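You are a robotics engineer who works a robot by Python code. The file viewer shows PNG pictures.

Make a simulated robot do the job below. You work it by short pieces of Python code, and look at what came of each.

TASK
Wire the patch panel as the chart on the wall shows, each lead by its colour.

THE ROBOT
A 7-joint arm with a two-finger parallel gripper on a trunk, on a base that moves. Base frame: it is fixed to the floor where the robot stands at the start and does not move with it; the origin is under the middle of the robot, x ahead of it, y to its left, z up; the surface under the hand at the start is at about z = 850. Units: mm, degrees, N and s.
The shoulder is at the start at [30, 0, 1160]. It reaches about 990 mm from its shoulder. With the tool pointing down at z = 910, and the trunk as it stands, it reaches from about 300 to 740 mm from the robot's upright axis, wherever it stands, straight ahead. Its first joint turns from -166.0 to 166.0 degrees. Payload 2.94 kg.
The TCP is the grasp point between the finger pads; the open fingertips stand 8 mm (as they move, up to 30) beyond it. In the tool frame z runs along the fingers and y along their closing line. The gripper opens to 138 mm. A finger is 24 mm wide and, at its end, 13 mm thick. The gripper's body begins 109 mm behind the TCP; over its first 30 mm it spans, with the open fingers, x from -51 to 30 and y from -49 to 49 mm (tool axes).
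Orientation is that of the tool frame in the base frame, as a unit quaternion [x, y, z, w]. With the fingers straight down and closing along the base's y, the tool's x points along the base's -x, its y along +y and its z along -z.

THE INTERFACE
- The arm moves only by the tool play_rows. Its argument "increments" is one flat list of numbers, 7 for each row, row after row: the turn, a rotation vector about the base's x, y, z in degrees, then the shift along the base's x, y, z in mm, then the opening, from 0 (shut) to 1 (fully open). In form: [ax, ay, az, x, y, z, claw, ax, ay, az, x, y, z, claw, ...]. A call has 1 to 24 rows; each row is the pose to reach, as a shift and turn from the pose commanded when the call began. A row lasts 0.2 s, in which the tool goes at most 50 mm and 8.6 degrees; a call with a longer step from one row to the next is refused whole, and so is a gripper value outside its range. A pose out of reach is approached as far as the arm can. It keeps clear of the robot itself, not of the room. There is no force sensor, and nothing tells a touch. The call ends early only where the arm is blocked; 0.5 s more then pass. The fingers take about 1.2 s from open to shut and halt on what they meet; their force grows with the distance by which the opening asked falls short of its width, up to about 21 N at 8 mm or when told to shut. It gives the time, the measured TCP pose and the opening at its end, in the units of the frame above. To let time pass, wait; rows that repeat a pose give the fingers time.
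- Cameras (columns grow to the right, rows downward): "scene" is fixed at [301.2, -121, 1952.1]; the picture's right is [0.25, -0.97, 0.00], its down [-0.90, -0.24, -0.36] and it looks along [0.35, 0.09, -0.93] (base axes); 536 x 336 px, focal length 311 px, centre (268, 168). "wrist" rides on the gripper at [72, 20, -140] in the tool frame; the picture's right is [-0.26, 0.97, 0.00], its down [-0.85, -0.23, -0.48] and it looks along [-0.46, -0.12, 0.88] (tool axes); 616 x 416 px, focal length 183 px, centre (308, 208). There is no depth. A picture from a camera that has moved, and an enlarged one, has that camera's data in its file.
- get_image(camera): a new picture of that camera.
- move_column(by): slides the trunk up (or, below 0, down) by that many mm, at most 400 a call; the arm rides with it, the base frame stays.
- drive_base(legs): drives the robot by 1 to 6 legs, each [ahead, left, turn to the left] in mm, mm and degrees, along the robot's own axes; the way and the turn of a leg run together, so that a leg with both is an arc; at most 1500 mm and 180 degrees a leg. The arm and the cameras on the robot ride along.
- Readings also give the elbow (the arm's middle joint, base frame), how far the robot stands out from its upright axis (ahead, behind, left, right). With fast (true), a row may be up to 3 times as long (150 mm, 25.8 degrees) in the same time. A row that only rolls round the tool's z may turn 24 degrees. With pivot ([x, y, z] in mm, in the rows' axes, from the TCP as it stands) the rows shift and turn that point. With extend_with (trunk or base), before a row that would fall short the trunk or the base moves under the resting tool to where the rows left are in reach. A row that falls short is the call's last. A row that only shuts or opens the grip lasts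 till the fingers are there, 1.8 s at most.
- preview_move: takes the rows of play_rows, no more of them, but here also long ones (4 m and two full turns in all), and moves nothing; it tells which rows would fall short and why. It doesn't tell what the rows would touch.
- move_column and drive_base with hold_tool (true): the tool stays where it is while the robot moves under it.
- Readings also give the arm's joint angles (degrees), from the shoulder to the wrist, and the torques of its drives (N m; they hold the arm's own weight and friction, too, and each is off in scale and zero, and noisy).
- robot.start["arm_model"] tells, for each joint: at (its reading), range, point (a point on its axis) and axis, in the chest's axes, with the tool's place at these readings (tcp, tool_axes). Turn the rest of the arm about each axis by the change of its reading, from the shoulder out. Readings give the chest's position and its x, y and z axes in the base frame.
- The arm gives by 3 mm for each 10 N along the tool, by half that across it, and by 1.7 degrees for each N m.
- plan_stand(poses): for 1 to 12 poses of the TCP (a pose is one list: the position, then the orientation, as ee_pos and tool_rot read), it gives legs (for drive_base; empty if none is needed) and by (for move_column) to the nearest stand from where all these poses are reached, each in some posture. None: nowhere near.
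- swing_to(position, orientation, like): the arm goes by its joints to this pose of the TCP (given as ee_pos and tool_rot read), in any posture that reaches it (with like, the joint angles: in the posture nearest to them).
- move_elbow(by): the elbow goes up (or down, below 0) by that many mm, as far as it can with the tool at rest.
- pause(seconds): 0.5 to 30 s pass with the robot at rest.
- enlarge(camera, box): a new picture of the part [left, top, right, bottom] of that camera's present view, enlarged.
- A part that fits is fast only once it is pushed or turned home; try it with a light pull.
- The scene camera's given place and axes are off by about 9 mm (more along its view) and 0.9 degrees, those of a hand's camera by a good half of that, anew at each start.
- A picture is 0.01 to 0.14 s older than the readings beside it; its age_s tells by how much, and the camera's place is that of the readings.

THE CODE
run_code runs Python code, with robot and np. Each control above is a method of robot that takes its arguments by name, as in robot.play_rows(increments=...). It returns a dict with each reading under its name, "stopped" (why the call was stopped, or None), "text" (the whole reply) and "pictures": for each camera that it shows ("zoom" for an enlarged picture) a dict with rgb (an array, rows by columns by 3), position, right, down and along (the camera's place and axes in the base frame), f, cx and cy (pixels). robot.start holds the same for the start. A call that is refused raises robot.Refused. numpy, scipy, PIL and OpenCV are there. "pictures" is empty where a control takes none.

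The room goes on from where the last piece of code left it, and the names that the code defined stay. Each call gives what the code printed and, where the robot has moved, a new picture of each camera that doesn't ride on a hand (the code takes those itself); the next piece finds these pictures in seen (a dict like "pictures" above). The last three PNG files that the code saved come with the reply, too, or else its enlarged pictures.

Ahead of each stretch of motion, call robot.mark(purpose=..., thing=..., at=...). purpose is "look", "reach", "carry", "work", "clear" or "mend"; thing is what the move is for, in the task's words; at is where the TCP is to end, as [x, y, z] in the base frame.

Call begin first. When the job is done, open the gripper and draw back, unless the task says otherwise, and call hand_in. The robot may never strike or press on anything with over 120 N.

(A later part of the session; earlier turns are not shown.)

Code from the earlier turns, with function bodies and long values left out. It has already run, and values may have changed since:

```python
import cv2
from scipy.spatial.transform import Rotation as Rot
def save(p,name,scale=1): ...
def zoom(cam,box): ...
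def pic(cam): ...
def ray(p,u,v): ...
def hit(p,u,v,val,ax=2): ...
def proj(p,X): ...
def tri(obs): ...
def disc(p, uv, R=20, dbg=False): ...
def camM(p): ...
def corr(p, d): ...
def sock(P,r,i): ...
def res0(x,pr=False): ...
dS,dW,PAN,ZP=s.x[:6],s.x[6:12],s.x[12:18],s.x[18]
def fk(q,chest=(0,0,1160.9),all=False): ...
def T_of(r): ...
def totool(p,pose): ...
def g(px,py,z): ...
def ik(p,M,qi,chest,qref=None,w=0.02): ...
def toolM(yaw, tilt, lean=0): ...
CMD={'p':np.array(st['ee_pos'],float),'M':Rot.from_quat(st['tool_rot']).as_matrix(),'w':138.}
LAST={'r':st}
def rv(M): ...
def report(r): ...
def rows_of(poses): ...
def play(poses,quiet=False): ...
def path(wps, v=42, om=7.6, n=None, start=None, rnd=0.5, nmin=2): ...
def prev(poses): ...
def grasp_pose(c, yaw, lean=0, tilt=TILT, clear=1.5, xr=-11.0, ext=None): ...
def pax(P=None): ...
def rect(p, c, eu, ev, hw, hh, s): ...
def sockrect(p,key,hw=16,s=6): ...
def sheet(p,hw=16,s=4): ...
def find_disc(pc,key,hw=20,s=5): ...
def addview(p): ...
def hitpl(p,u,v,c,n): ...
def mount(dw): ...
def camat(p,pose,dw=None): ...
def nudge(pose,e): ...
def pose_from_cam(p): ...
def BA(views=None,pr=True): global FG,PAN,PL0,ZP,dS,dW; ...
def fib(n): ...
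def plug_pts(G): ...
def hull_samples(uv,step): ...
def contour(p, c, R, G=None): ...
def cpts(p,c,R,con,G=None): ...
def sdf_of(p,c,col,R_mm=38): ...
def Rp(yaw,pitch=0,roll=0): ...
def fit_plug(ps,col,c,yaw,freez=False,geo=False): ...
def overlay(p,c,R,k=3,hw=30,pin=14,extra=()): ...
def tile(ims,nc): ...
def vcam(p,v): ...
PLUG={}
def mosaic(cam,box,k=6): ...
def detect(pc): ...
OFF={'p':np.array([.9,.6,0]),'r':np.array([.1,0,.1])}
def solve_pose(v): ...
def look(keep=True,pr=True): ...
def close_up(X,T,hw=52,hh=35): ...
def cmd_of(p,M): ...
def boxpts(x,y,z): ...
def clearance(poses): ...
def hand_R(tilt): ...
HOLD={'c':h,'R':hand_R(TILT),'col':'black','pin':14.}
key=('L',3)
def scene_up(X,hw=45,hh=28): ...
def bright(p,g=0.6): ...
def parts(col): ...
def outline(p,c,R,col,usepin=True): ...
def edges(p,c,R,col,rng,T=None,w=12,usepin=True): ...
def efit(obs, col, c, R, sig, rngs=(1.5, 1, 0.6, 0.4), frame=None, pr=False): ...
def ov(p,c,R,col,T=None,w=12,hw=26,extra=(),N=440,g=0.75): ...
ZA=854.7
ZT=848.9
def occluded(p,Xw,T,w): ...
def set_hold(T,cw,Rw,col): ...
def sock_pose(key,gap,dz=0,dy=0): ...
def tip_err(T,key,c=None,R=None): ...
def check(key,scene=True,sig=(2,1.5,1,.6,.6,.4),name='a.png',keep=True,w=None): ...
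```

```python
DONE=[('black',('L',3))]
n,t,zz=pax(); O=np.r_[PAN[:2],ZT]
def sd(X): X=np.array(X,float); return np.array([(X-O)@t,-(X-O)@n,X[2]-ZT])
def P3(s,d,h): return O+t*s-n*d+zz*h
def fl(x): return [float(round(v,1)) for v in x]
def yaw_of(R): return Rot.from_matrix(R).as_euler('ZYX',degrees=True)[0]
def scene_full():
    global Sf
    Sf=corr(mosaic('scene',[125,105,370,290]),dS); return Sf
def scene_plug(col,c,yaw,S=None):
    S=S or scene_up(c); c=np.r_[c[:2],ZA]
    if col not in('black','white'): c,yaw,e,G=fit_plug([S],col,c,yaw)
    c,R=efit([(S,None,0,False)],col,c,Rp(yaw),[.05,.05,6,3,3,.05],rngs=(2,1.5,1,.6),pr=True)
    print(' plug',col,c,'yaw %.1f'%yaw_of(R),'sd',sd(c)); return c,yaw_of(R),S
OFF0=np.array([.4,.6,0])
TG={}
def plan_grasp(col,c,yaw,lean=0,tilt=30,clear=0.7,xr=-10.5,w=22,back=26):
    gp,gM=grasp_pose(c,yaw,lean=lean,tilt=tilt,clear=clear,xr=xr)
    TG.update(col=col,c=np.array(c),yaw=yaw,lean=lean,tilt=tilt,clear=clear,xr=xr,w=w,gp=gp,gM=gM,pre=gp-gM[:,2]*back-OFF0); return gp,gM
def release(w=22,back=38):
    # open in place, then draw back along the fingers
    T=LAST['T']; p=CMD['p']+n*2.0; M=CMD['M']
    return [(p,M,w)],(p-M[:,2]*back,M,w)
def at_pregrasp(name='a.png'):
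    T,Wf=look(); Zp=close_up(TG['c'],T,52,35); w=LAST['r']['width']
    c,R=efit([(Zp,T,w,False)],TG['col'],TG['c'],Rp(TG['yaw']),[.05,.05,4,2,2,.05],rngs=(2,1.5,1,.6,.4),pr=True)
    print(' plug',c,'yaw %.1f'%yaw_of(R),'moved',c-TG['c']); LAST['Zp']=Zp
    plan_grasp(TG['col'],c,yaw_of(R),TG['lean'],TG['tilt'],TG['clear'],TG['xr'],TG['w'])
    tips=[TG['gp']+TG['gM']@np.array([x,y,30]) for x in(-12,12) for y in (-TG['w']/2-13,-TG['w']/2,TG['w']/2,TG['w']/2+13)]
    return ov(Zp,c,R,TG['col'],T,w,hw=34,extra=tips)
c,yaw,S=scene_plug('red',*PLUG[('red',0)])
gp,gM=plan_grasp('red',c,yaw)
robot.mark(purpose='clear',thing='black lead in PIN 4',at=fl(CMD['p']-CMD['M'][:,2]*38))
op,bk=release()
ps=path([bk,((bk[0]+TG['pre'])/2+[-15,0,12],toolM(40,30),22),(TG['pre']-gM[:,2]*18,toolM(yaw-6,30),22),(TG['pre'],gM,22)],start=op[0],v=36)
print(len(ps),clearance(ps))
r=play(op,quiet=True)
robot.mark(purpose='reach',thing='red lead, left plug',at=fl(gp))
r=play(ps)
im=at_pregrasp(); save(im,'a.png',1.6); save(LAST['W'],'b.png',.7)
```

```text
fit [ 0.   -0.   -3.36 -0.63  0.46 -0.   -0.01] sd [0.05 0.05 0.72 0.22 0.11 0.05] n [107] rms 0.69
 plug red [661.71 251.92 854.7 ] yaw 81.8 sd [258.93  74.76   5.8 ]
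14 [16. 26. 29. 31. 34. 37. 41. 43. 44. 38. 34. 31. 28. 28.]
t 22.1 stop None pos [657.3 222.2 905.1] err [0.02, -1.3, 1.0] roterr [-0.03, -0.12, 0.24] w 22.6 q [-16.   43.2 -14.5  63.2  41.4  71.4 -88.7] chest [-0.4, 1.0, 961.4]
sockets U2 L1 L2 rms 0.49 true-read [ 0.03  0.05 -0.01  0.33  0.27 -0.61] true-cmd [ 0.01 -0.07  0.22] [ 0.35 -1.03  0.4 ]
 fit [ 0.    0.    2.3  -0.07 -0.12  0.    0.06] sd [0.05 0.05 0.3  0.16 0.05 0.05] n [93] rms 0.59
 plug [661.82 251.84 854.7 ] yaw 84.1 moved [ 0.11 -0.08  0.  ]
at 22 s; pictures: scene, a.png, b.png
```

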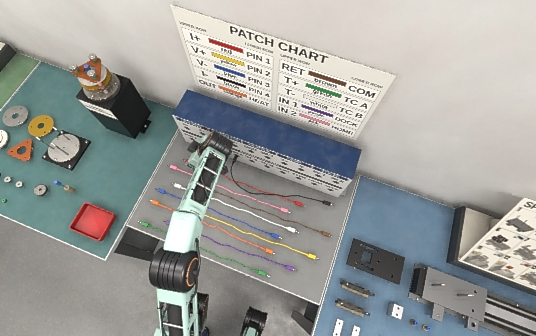

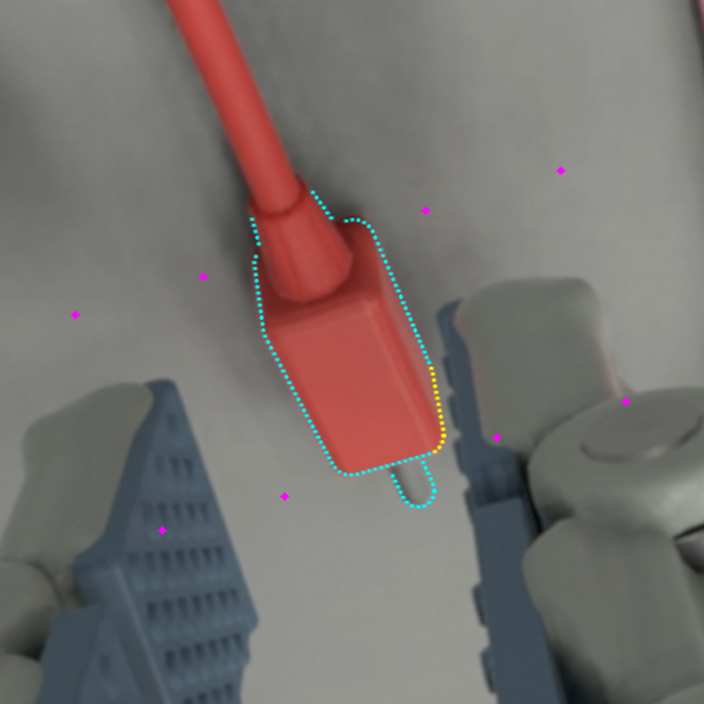

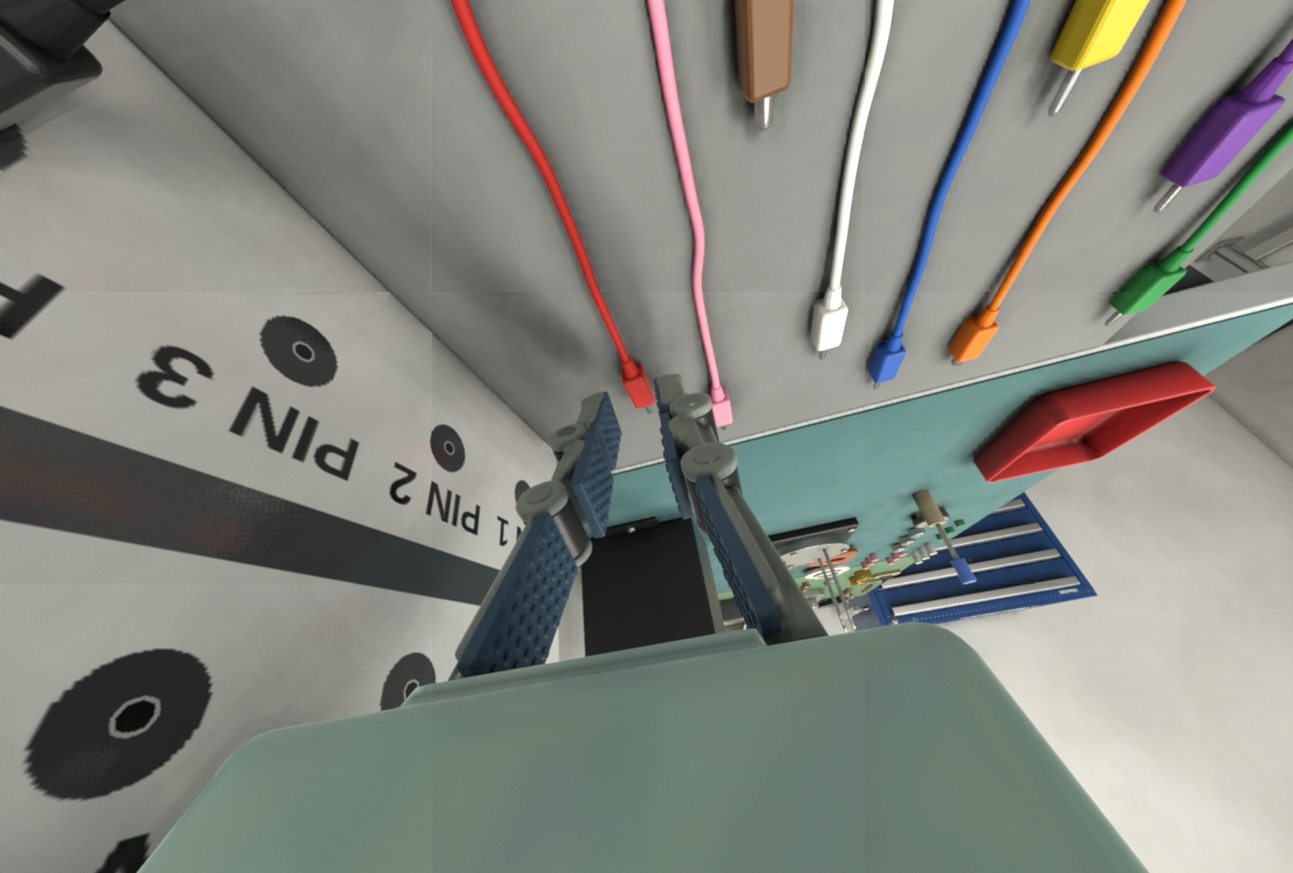

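```python
def grasp(name=None):
    cp,cM=cmd_of(TG['gp'],TG['gM']); col=TG['col']
    r=play(path([(cp,cM,TG['w'])],v=14,nmin=3)+[(cp,cM,0)]); w=r['width']
    T,Wf=look(); Zp=close_up(TG['c'],T,52,35)
    c0=TG['c'].copy(); R0=Rp(yaw_of(TG['gM']@toolM(0,TG['tilt']).T)); hy=(c0-T[0])@T[1][:,1]
    if not TG['lean']: c0-=R0[:,1]*hy
    c,R=efit([(Zp,T,w,False)],col,c0,R0,[1.5,.4,1,.8,.8,.2],rngs=(1,.6,.4),pr=True)
    set_hold(T,c,R,col); print(' in hand',HOLD['c'],'tip corner height %.1f'%((T[0]+T[1]@[12,0,30])[2]-ZT),'w',w)
    return ov(Zp,c,R,col,T,w)
def line_up(key,name=None,scene=True):
    T,Wf=look(); col=HOLD['col']; c0=T[0]+T[1]@HOLD['c']; R0=T[1]@HOLD['R']; w=LAST['r']['width']
    Zp=close_up(c0,T,52,35); Ss=scene_up(c0)
    c,R=efit([(Zp,T,w,False)],col,c0,R0,(1.5,1.2,.8,.4,.5,.25),rngs=(1.2,.8,.5,.4),pr=True)
    set_hold(T,c,R,col); e=tip_err(T,key); LAST.update(Zp=Zp,Ss=Ss,tau=LAST['r']['joint torques'][5]); print('  tau6',LAST['tau'])
    return [ov(Zp,c,R,col,T,w,extra=[sock(PAN,*key)]),ov(Ss,c,R,col,T,w,hw=40,extra=[sock(PAN,*key)])]
def final_leg(key,tip=7,lead=14):
    g=HOLD['pin']+tip; p,M=sock_pose(key,g); p=p-OFF0
    return [(p-n*lead,M,0),(p,M,0)]
im=grasp()
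key=('L',0)
assert 10.5<LAST['r']['width']<13.5
robot.mark(purpose='carry',thing='red lead to PIN 1',at=fl(sock_pose(key,0)[0]))
p0,M0=CMD['p'],CMD['M']; fin=final_leg(key,lead=10)
ps=path([(p0+[0,0,16],toolM(76,30),0),((p0+fin[0][0])/2+[-3,0,22],toolM(40,30),0),fin[0]],v=30)+[fin[1]]
print(len(ps),clearance(ps)); r=play(ps)
ims=line_up(key); save(tile([im]+ims,3),'a.png'); save(LAST['W'],'b.png',.7); save(zoom('scene',[150,110,350,235]),'c.png',2)
```

```text
t 23.7 stop None pos [659.9 238.7 881.6] err [-0.01, 0.86, 0.42] roterr [-0.02, 0.04, -0.18] w 12.2 q [-17.5  46.2 -15.3  62.1  42.9  70.7 -90.2] chest [-0.4, 1.0, 961.1]
sockets L0 L1 L2 rms 1.00 true-read [ 0.01  0.08  0.08  0.81 -0.51 -1.19] true-cmd [-0.01  0.12 -0.1 ] [ 0.8   0.35 -0.78]
 fit [-0.42 -0.06  0.07  0.06 -0.18  0.03  0.03] sd [1.4  0.39 0.69 0.33 0.23 0.19] n [22] rms 0.76
 in hand [ 0.91 -0.18 29.11] tip corner height -0.5 w 12.2
15 [27. 28. 30. 32. 35. 39. 37. 35. 34. 33. 32. 32. 32. 32. 22.]
t 27.1 stop None pos [690.3 260.  924.4] err [0.58, 0.07, 0.09] roterr [-0.05, 0.09, 0.2] w 12.2 q [-55.6  47.2 -53.2  68.5  28.6  51.9  16.2] chest [-0.4, 1.0, 961.4]
sockets U0 U2 U3 U4 U5 U6 L2 L4 L5 L6 L7 rms 0.76 true-read [-0.02  0.07 -0.06 -1.25  0.65 -0.34] true-cmd [-0.08  0.16  0.14] [-0.66  0.72 -0.25]
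 fit [-0.21 -0.16  0.21 -0.13 -0.03 -0.05 -0.02] sd [1.37 0.97 0.52 0.28 0.17 0.2 ] n [25] rms 0.85
  tip: in -8.27 left 0.14 up -0.33 | face gap 22.27 | yaw 0.35 pitch(down) -0.01 roll -0.7
  tau6 -0.92
at 27 s; pictures: scene, a.png, b.png, c.png
```

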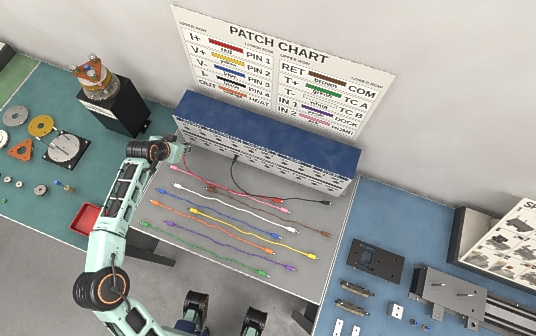

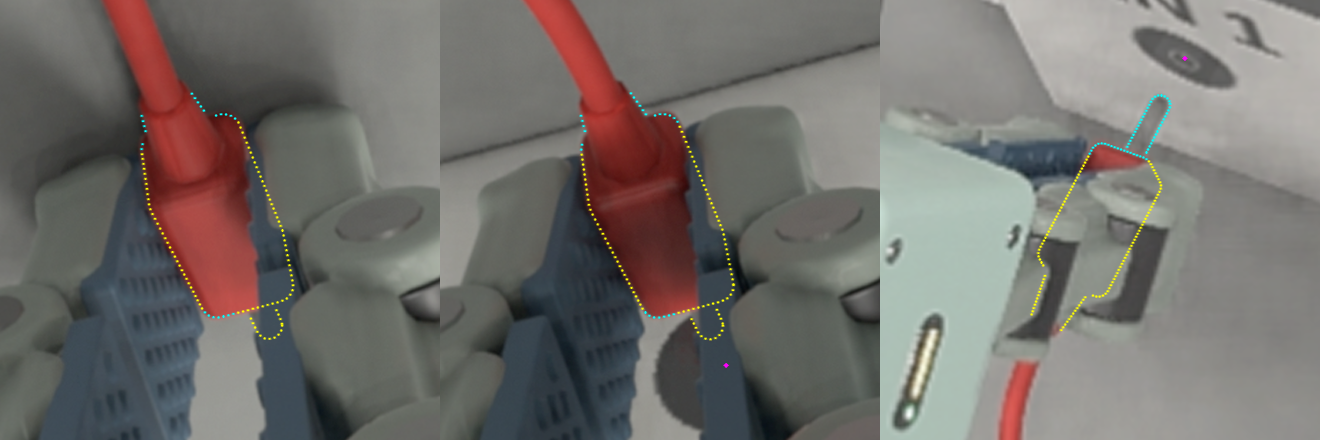

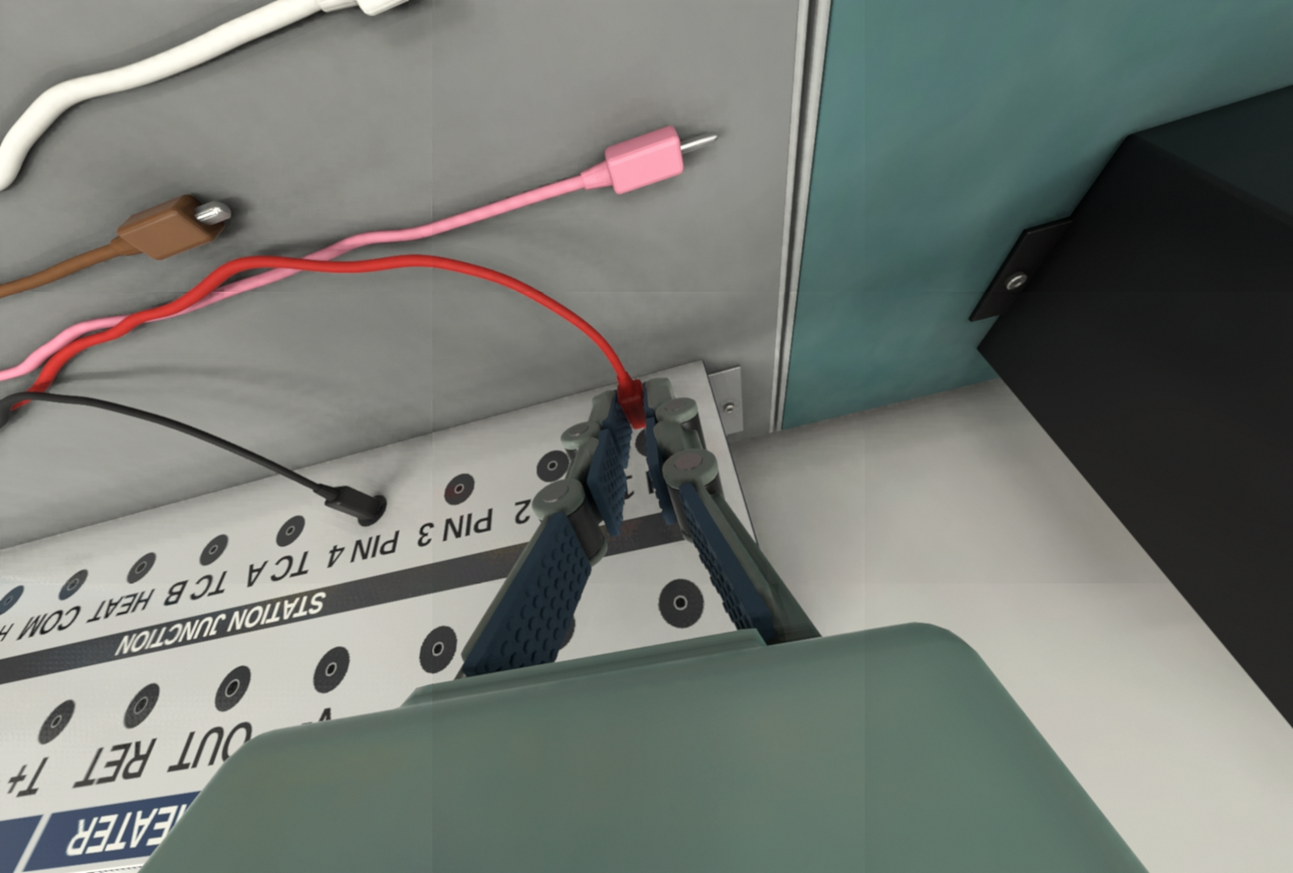

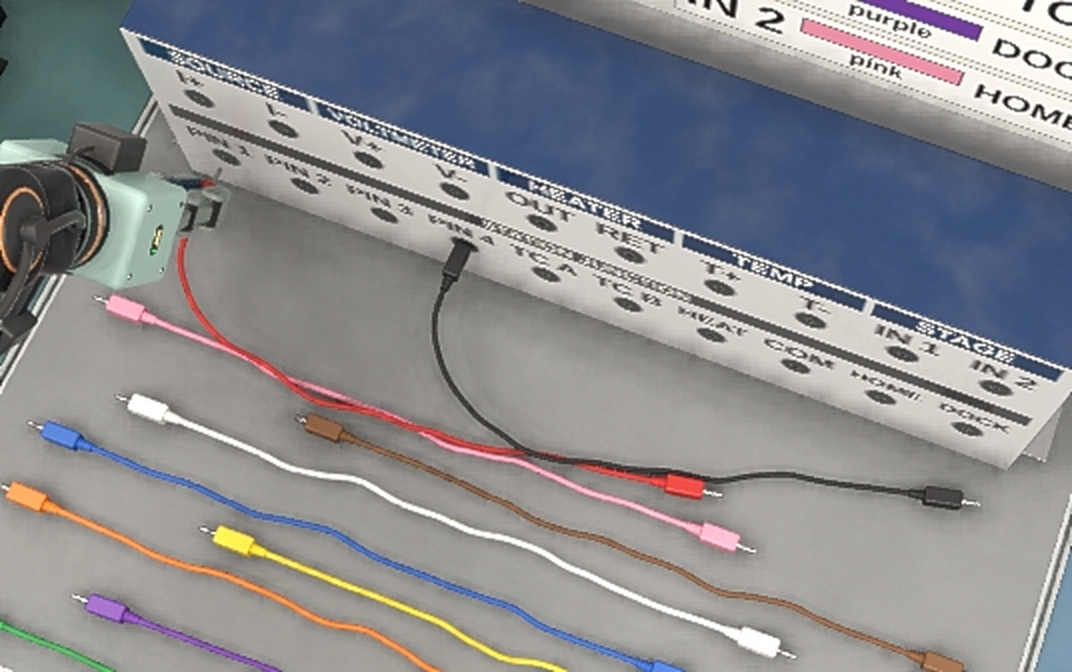

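```python
def occluded(p,Xw,T,w):
    o=T[1].T@(p['position']-T[0]); X=(Xw-T[0])@T[1]; d=o-X; d/=np.linalg.norm(d,axis=1)[:,None]
    L=np.linalg.norm(o-X,axis=1); s=np.r_[np.arange(0,70,.7),np.arange(70,330,3)]
    P=X[:,None]+s[None,:,None]*d[:,None]; ok=s[None]<L[:,None]-30
    y=P[...,1]; ay=np.abs(y); x=P[...,0]; z=P[...,2]
    toward=(y*d[:,1:2]>0)|(ay>w/2+1)
    fing=(np.abs(x)<12.6)&(ay>w/2-.7)&(ay<w/2+21)&(z<29.5)&(z>-50)&toward
    link=(z<-50)&(z>-110)&(np.abs(x)<14)&(ay>w/2)&(ay<45)
    body=(z<-107)&(z>-320)&(((np.abs(x)<31)&(ay<51))|((x>-54)&(x<0)&(ay<23)))
    return ((fing|body|link)&ok).any(1)
def state(key,scene=False):
    off=dict(OFF); T,Wf=look(keep=False,pr=False); lag=-(OFF['p']-off['p'])@n; OFF.update(off)
    col=HOLD['col']; c0=T[0]+T[1]@HOLD['c']; R0=T[1]@HOLD['R']; w=LAST['r']['width']
    Zp=close_up(c0,T,52,35); c,R=efit([(Zp,T,w,False)],col,c0,R0,(1.5,1.5,.8,1.,.5,.3),rngs=(1.5,1,.6,.4))
    e=tip_err(T,key,c,R); F=-(LAST['r']['joint torques'][5]-LAST['tau'])/0.26
    print('  lag %.1f push %.1f N slip'%(lag,F),R0.T@(c-c0),'w',w)
    ims=[ov(Zp,c,R,col,T,w,extra=[sock(PAN,*key)])]
    if scene: ims.append(ov(scene_up(c0),c,R,col,T,w,hw=40,extra=[sock(PAN,*key)]))
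    return e,F,ims
def go_gaps(key,gaps,**k): return play([(*cmd_of(*sock_pose(key,g,**k)),0) for g in gaps],quiet=True)
def enter(key):
    L=HOLD['pin']; T=LAST['T']; e=tip_err(T,key)
    robot.mark(purpose='work',thing=HOLD['col']+' lead into '+NAME[key],at=fl(sock_pose(key,0)[0]))
    if e[0]<-4:
        go_gaps(key,[L+(2-e[0])/2,L+2]); T,_=look(keep=False,pr=False); e=tip_err(T,key); LAST['tau']=LAST['r']['joint torques'][5]
    go_gaps(key,[L+1,L-1,L-4.5])
    return state(key)
def home(key,over=6.5):
    L=HOLD['pin']; gs=np.linspace(L-4.5,-over,5 if L>10 else 4)[1:]; gs[-2]-=1
    go_gaps(key,gs); return state(key)
def tug(key):
    go_gaps(key,[-1,2.8]); return state(key,True)
NAME={('U',i):x for i,x in enumerate(['I+','I-','V+','V-','OUT','RET','T+','T-','IN 1','IN 2'])}
NAME.update({('L',i):x for i,x in enumerate(['PIN 1','PIN 2','PIN 3','PIN 4','TC A','TC B','HEAT','COM','HOME','DOCK'])})
def plug_in(key,over=6.5):
    e,F,i1=enter(key); L=HOLD['pin']
    if e[0]<1.6 or np.hypot(e[1],e[2])>1.3: save(tile(i1,3),'a.png'); print('NOT ENTERED'); return False
    e,F,i2=home(key,over); g=L-e[0]
    if g>1.3: save(tile(i1+i2,3),'a.png'); print('NOT HOME'); return False
    e,F,i3=tug(key); save(tile(i1+i2+i3,4),'a.png',.9)
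    if L-e[0]>g+.5: print('CAME OUT'); return False
    DONE.append((HOLD['col'],key)); print('HOLDS'); return True
plug_in(key)
```

```text
tip: in -8.27 left 0.14 up -0.33 | face gap 22.27 | yaw 0.35 pitch(down) -0.01 roll -0.7
  tip: in -2.17 left 0.01 up -0.57 | face gap 16.17 | yaw -0.06 pitch(down) -0.01 roll -0.7
  tip: in 3.48 left -0.18 up 0.62 | face gap 10.52 | yaw 0.13 pitch(down) -0.73 roll -0.5
  lag 1.0 push 2.8 N slip [ 0.05 -0.12  0.06] w 12.2
  tip: in 13.82 left -0.09 up 0.47 | face gap 0.18 | yaw -0.01 pitch(down) -0.09 roll -0.6
  lag 6.3 push 15.0 N slip [ 0.   -0.11  0.05] w 12.2
  tip: in 13.81 left -0.06 up 0.60 | face gap 0.19 | yaw 0.05 pitch(down) -1.03 roll -0.3
  lag -2.5 push -1.5 N slip [ 0.01 -0.09  0.06] w 12.2
HOLDS
at 31 s; pictures: scene, a.png
```

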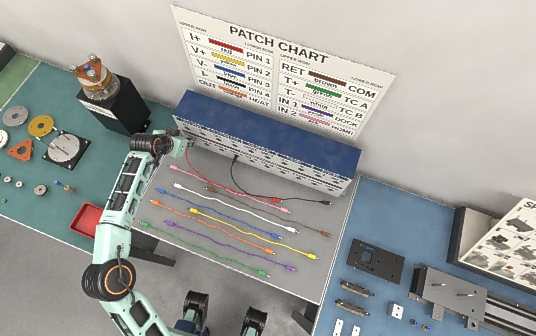

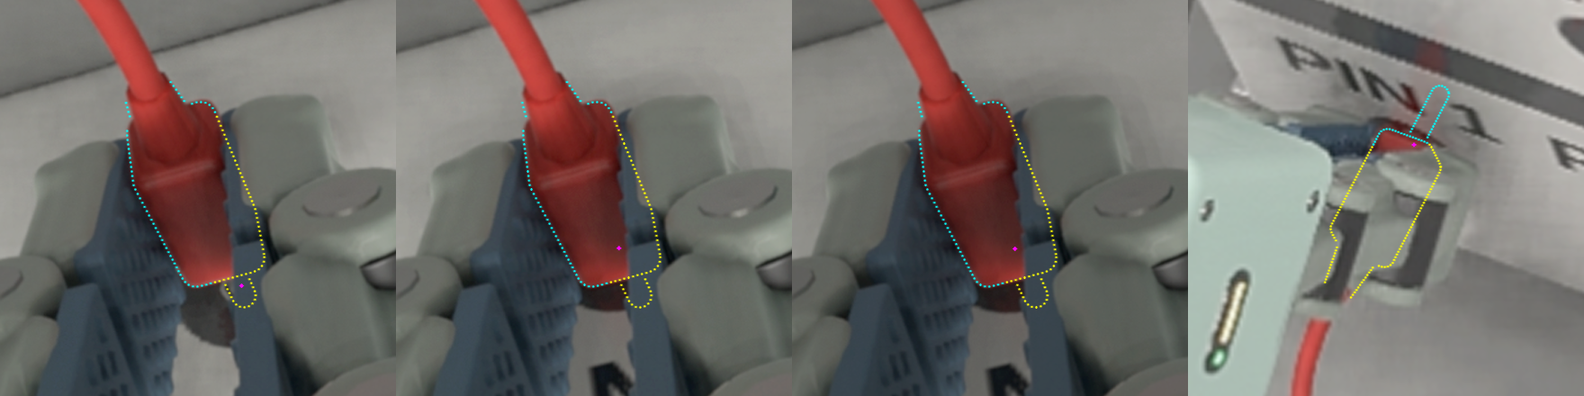

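```python
def topview(S=None,s=1.9,h=3):
    S=S or scene_full()
    im,f=rect(S,P3(0,170,h),-t,-n,390,215,s); im=np.ascontiguousarray(im)
    for x in range(-350,351,50): cv2.putText(im,str(x),(int((390-x)*s)-14,im.shape[0]-4),0,.42,(255,255,0),1); cv2.line(im,(int((390-x)*s),im.shape[0]-26),(int((390-x)*s),im.shape[0]-16),(255,255,0),1)
    for d in range(0,381,50): cv2.putText(im,str(d),(12,int((d+45)*s)+4),0,.42,(255,255,0),1); cv2.line(im,(0,int((d+45)*s)),(9,int((d+45)*s)),(255,255,0),1)
    return im
def TV(u,v,s=1.9): return P3(390-u/s,v/s-45,ZA-ZT)
save(topview(),'a.png')
c,yaw,S=scene_plug('black',*PLUG[('black',1)])
save(ov(S,c,Rp(yaw),'black',hw=40),'b.png')
```

```text
fit [-0.   -0.   12.09  3.51  1.46  0.    0.02] sd [0.05 0.05 0.48 0.15 0.09 0.05] n [138] rms 0.67
 plug black [ 643.43 -281.51  854.7 ] yaw -84.0 sd [-273.45   36.68    5.8 ]
at 31 s; pictures: a.png, b.png
```

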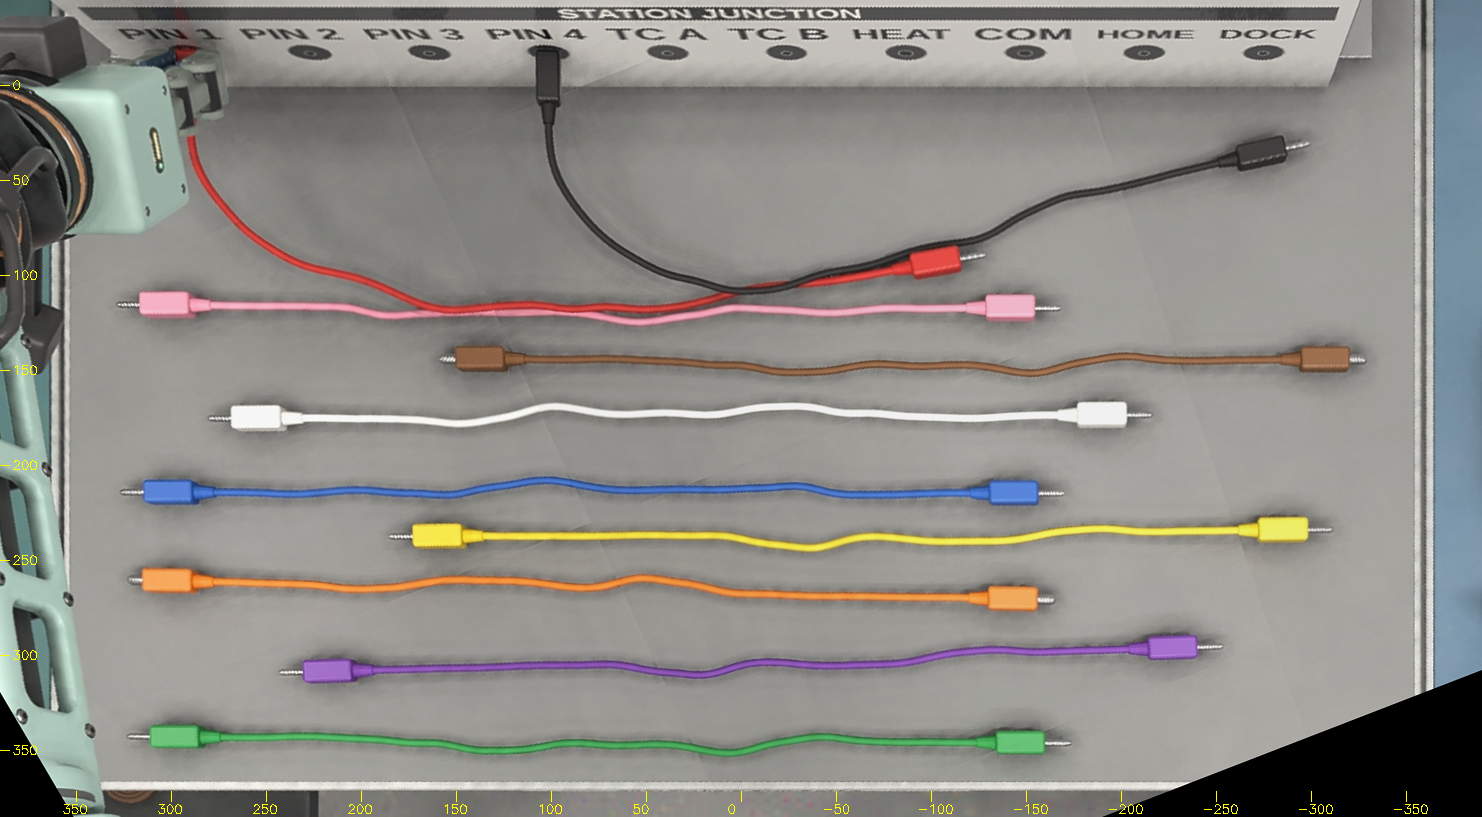

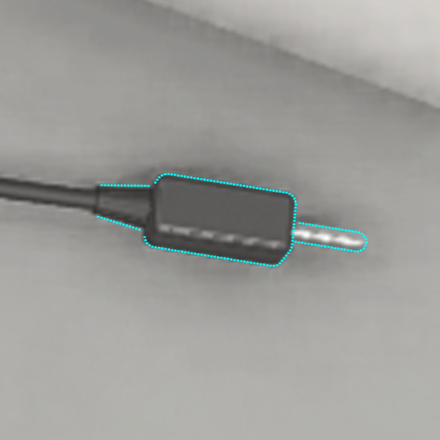

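```python
def tool_at(s,d,h,yaw,tilt=30,lean=0,w=0):
    # pose with the middle of the finger tips' plug place at panel coordinates s,d,h
    M=toolM(yaw,tilt,lean); return (P3(s,d,h)-M@np.array([.9,0,29.]),M,w)
gp,gM=plan_grasp('black',c,yaw,lean=6,clear=2.6,xr=-10.0); print(clearance([(gp,gM,22)]))
op,bk=release()
ps=path([bk,tool_at(190,70,95,-18,w=22),tool_at(-170,72,80,-70,lean=5,w=22),(TG['pre']-gM[:,2]*14,gM,22),(TG['pre'],gM,22)],start=op[0],v=44)
print(len(ps),clearance(ps)); prev(op+ps)
robot.mark(purpose='clear',thing='red lead in PIN 1',at=fl(bk[0]))
r=play(op,quiet=True)
robot.mark(purpose='reach',thing='black lead, other plug',at=fl(gp))
r=play(ps); print(r['elbow'])
im=at_pregrasp(); save(im,'a.png',1.6); save(LAST['W'],'b.png',.7)
```

```text
[10.]
15 [11. 29. 44. 51. 50. 48. 47. 46. 45. 45. 45. 40. 30. 19. 15.]
every row is in reach
t 35.0 stop None pos [ 634.5 -255.3  904.6] err [0.02, -0.05, -1.1] roterr [0.13, 0.0, -0.18] w 22.1 q [-23.8  55.  -70.4  74.5  32.6  58.3  49.8] chest [0.2, 0.9, 959.6]
[319.1, 90.1, 1156.5]
sockets U7 U8 L7 L8 L9 rms 0.72 true-read [-0.11 -0.01  0.03  0.63  0.97  0.49] true-cmd [ 0.02 -0.01 -0.14] [ 0.65  0.91 -0.61]
 fit [ 0.    0.    0.11 -0.23  0.22  0.    0.12] sd [0.05 0.05 0.3  0.16 0.05 0.05] n [95] rms 0.74
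 plug [ 643.62 -281.25  854.7 ] yaw -83.9 moved [0.19 0.25 0.  ]
at 35 s; pictures: scene, a.png, b.png
```

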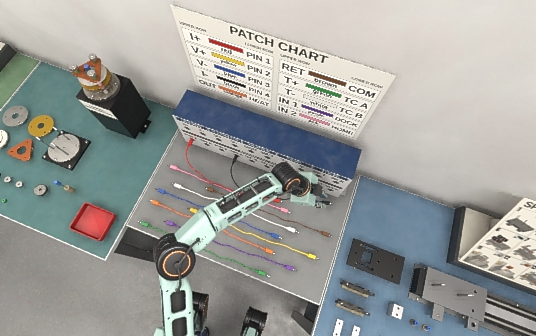

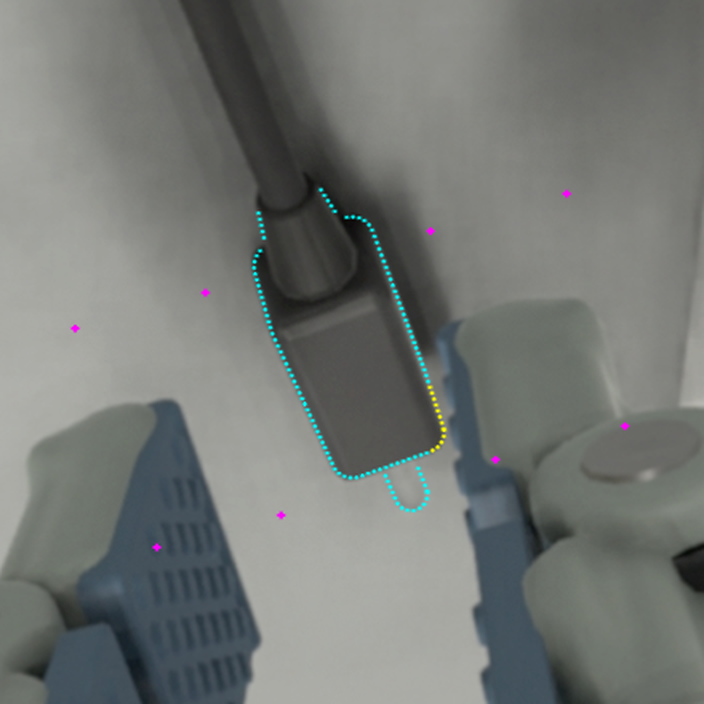

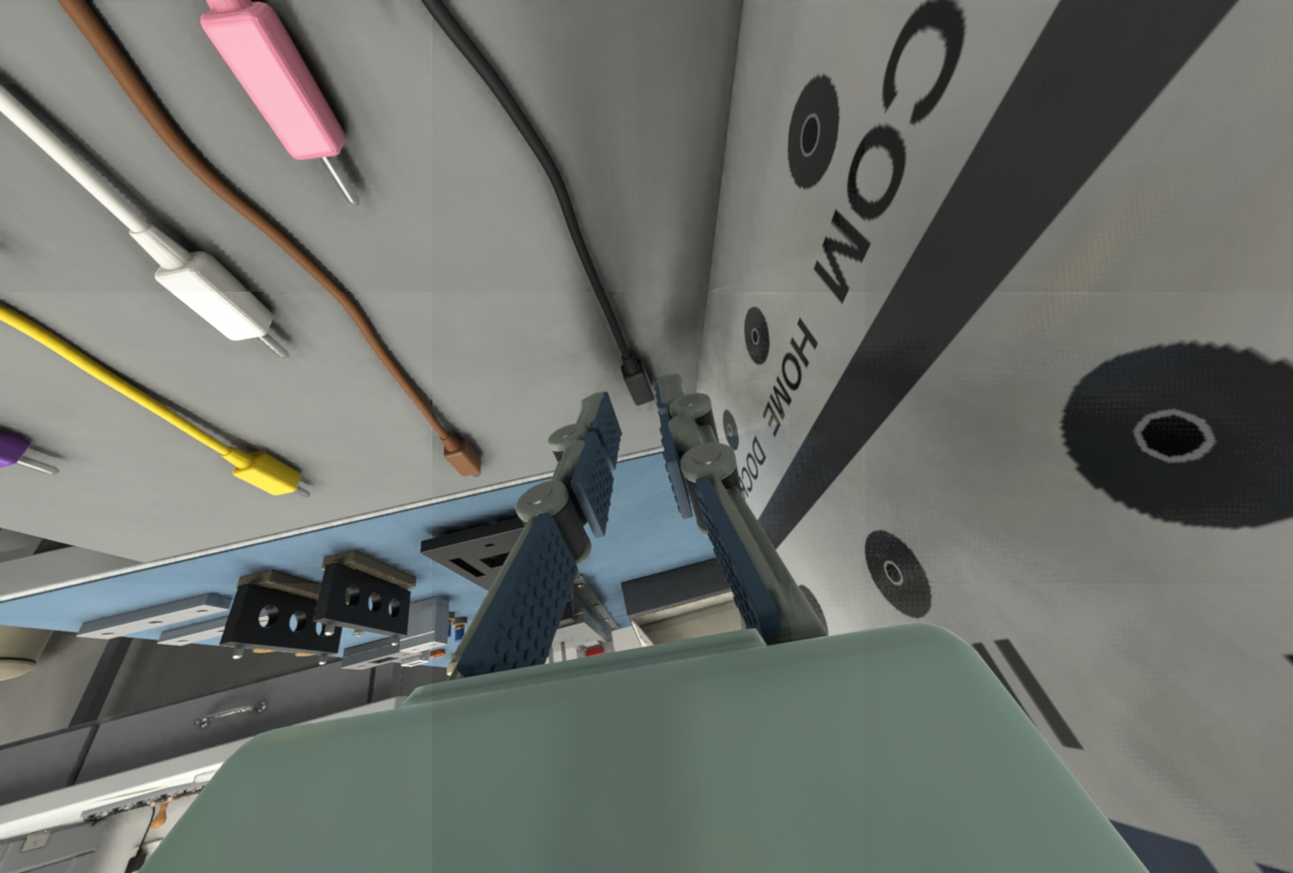

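```python
def set_hold(T,cw,Rw,col):
    Rh=T[1].T@Rw
    HOLD.update(c=T[1].T@(cw-T[0]),R=Rh,col=col,pin=9. if col in('orange','brown') else 14.,roll=Rot.from_matrix(toolM(0,TG['tilt'])@Rh).as_euler('ZYX',degrees=True)[2])
im=grasp()
key=('U',1)
assert 10.5<LAST['r']['width']<13.5
robot.mark(purpose='carry',thing='black lead to I-',at=fl(sock_pose(key,0)[0]))
p0,M0=CMD['p'],CMD['M']; fin=final_leg(key,lead=10)
ps=path([(p0+zz*22-n*6+t*6,M0,0),tool_at(-190,62,95,-52,lean=2),tool_at(-40,58,140,-12),tool_at(150,54,142,-6),fin[0]],v=38)+[fin[1]]
print(len(ps),clearance(ps)); r=play(ps)
ims=line_up(key); save(tile([im]+ims,3),'a.png'); save(LAST['W'],'b.png',.7); save(topview(),'c.png')
```

```text
t 36.7 stop None pos [ 638.3 -266.9  883.5] err [0.21, 1.1, -0.42] roterr [0.11, 0.12, 0.04] w 12.4 q [-22.2  57.2 -69.8  74.7  35.1  56.3  48. ] chest [0.2, 0.9, 959.8]
sockets L7 L8 L9 rms 0.95 true-read [-0.1   0.02  0.03  0.67  0.5   0.07] true-cmd [0.01 0.13 0.07] [ 0.88  1.6  -0.34]
 fit [ 0.31 -0.09 -1.15  0.32 -0.62  0.05  0.04] sd [1.2  0.39 0.42 0.32 0.11 0.19] n [47] rms 0.76
 in hand [ 0.95 -0.59 32.84] tip corner height 2.9 w 12.4
19 [15. 22. 30. 34. 38. 40. 40. 41. 42. 43. 44. 44. 43. 43. 42. 40. 36. 34. 24.]
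t 41.1 stop None pos [ 681.3  201.3 1011.8] err [-0.32, 0.88, -0.85] roterr [0.12, 0.08, 0.23] w 12.4 q [-51.5  37.9 -52.7  67.6  24.3  58.2  10.1] chest [0.3, 0.4, 960.9]
sockets U0 U2 U3 U4 U5 U6 U7 U8 L1 L2 L4 L5 L6 L7 L8 L9 rms 0.70 true-read [-0.09  0.03 -0.01  0.29 -0.35 -1.49] true-cmd [0.03 0.1  0.22] [-0.03  0.53 -2.35]
 fit [ 0.26 -0.46 -0.34 -0.09  0.03 -0.02  0.01] sd [1.08 0.94 0.38 0.27 0.09 0.2 ] n [54] rms 0.73
  tip: in -7.56 left -0.06 up -2.22 | face gap 21.56 | yaw -0.08 pitch(down) -0.39 roll -5.3
  tau6 -0.95
at 41 s; pictures: scene, a.png, b.png, c.png
```

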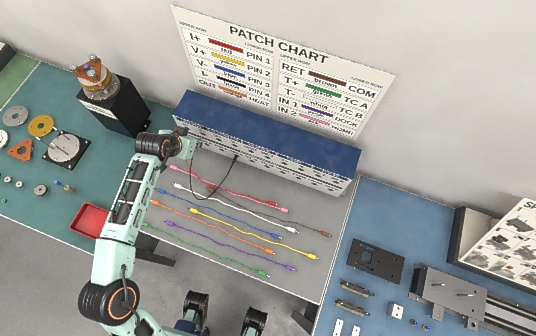

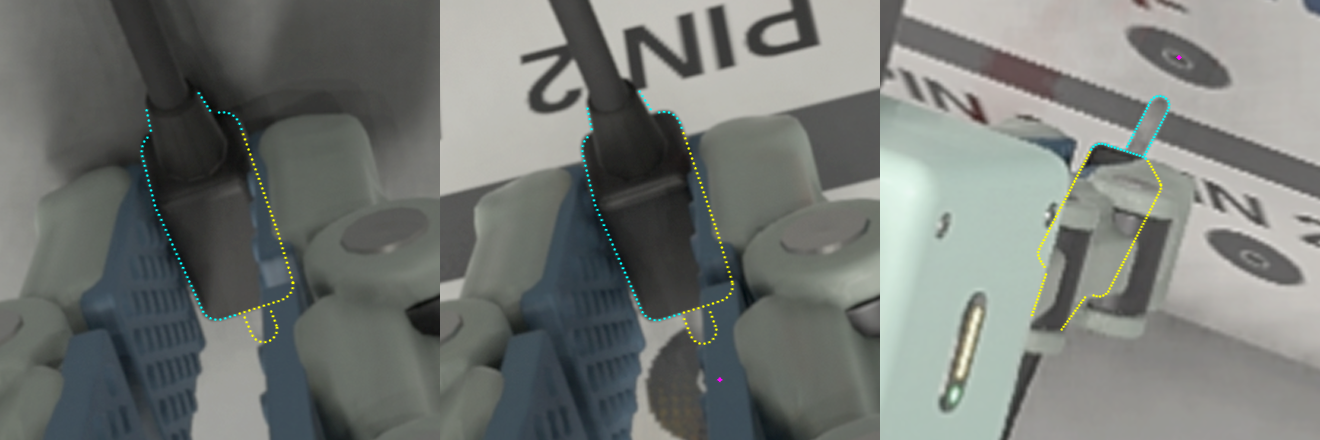

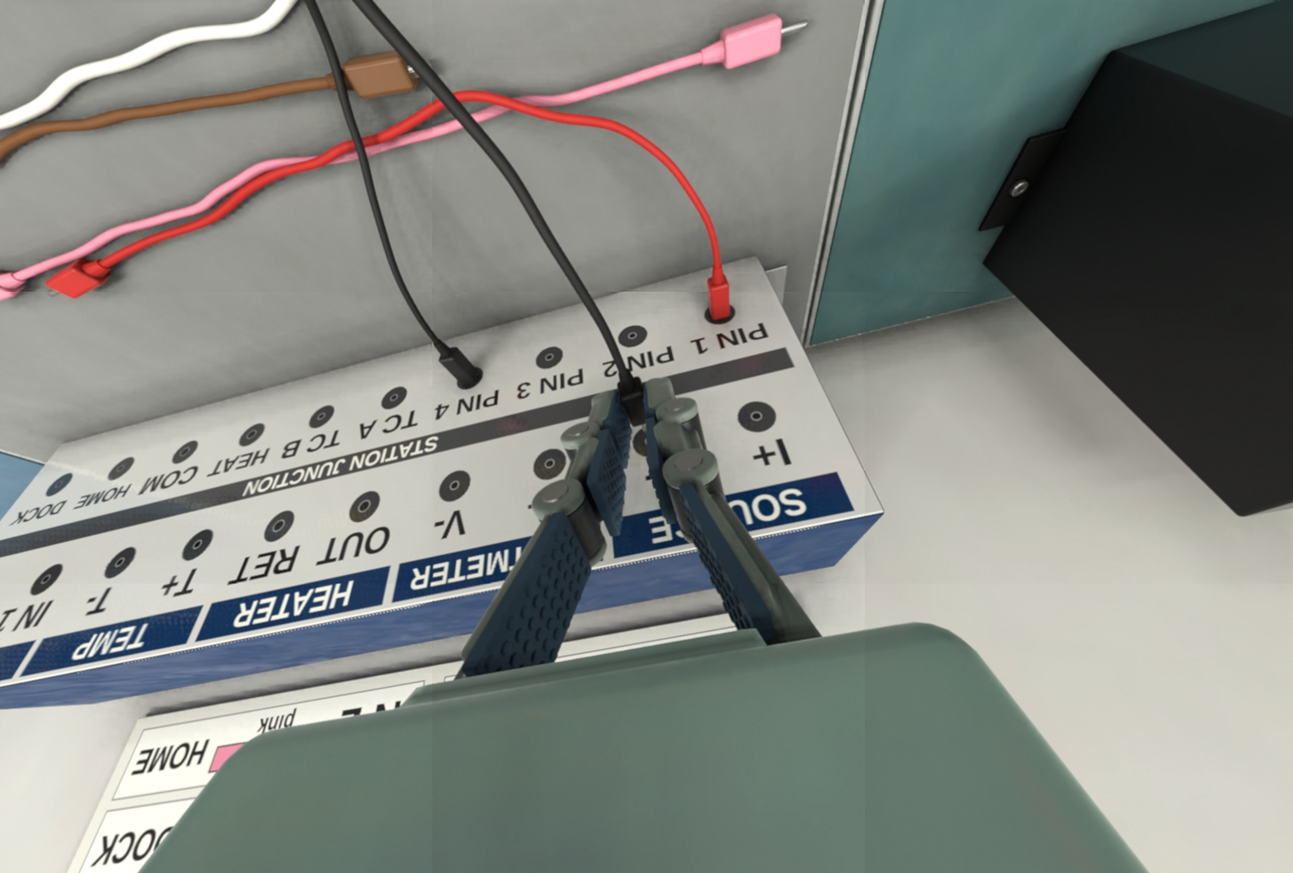

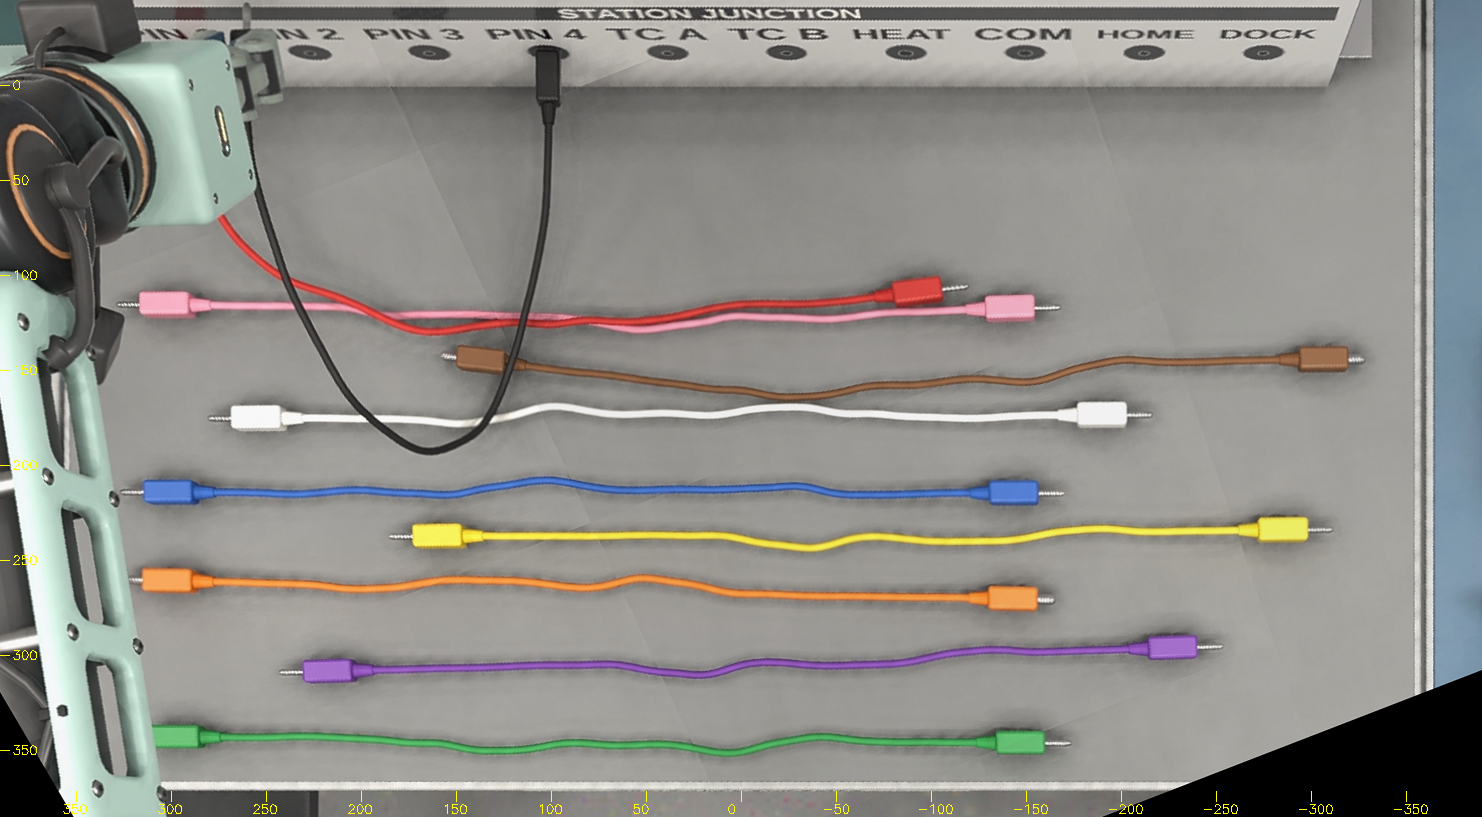

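```python
def tug(key):
    go_gaps(key,[-1,3.2]); return state(key,True)
plug_in(key)
save(LAST['W'],'b.png',.7); save(topview(),'c.png')
```

```text
tip: in -7.56 left -0.06 up -2.22 | face gap 21.56 | yaw -0.08 pitch(down) -0.39 roll -5.3
  tip: in -1.69 left -0.63 up 1.49 | face gap 15.69 | yaw -0.12 pitch(down) -0.40 roll -5.3
  tip: in 3.62 left 0.28 up 0.31 | face gap 10.38 | yaw -0.02 pitch(down) -0.33 roll -5.5
  lag 1.0 push 2.1 N slip [0.2  0.02 0.04] w 12.4
  tip: in 14.02 left 0.37 up 0.13 | face gap -0.02 | yaw 0.11 pitch(down) 0.43 roll -5.7
  lag 6.2 push 11.5 N slip [0.18 0.01 0.05] w 12.4
  tip: in 14.01 left 0.35 up 0.18 | face gap -0.01 | yaw 0.26 pitch(down) -0.66 roll -5.5
  lag -2.9 push -6.3 N slip [0.16 0.04 0.05] w 12.4
HOLDS
at 45 s; pictures: scene, a.png, b.png, c.png
```

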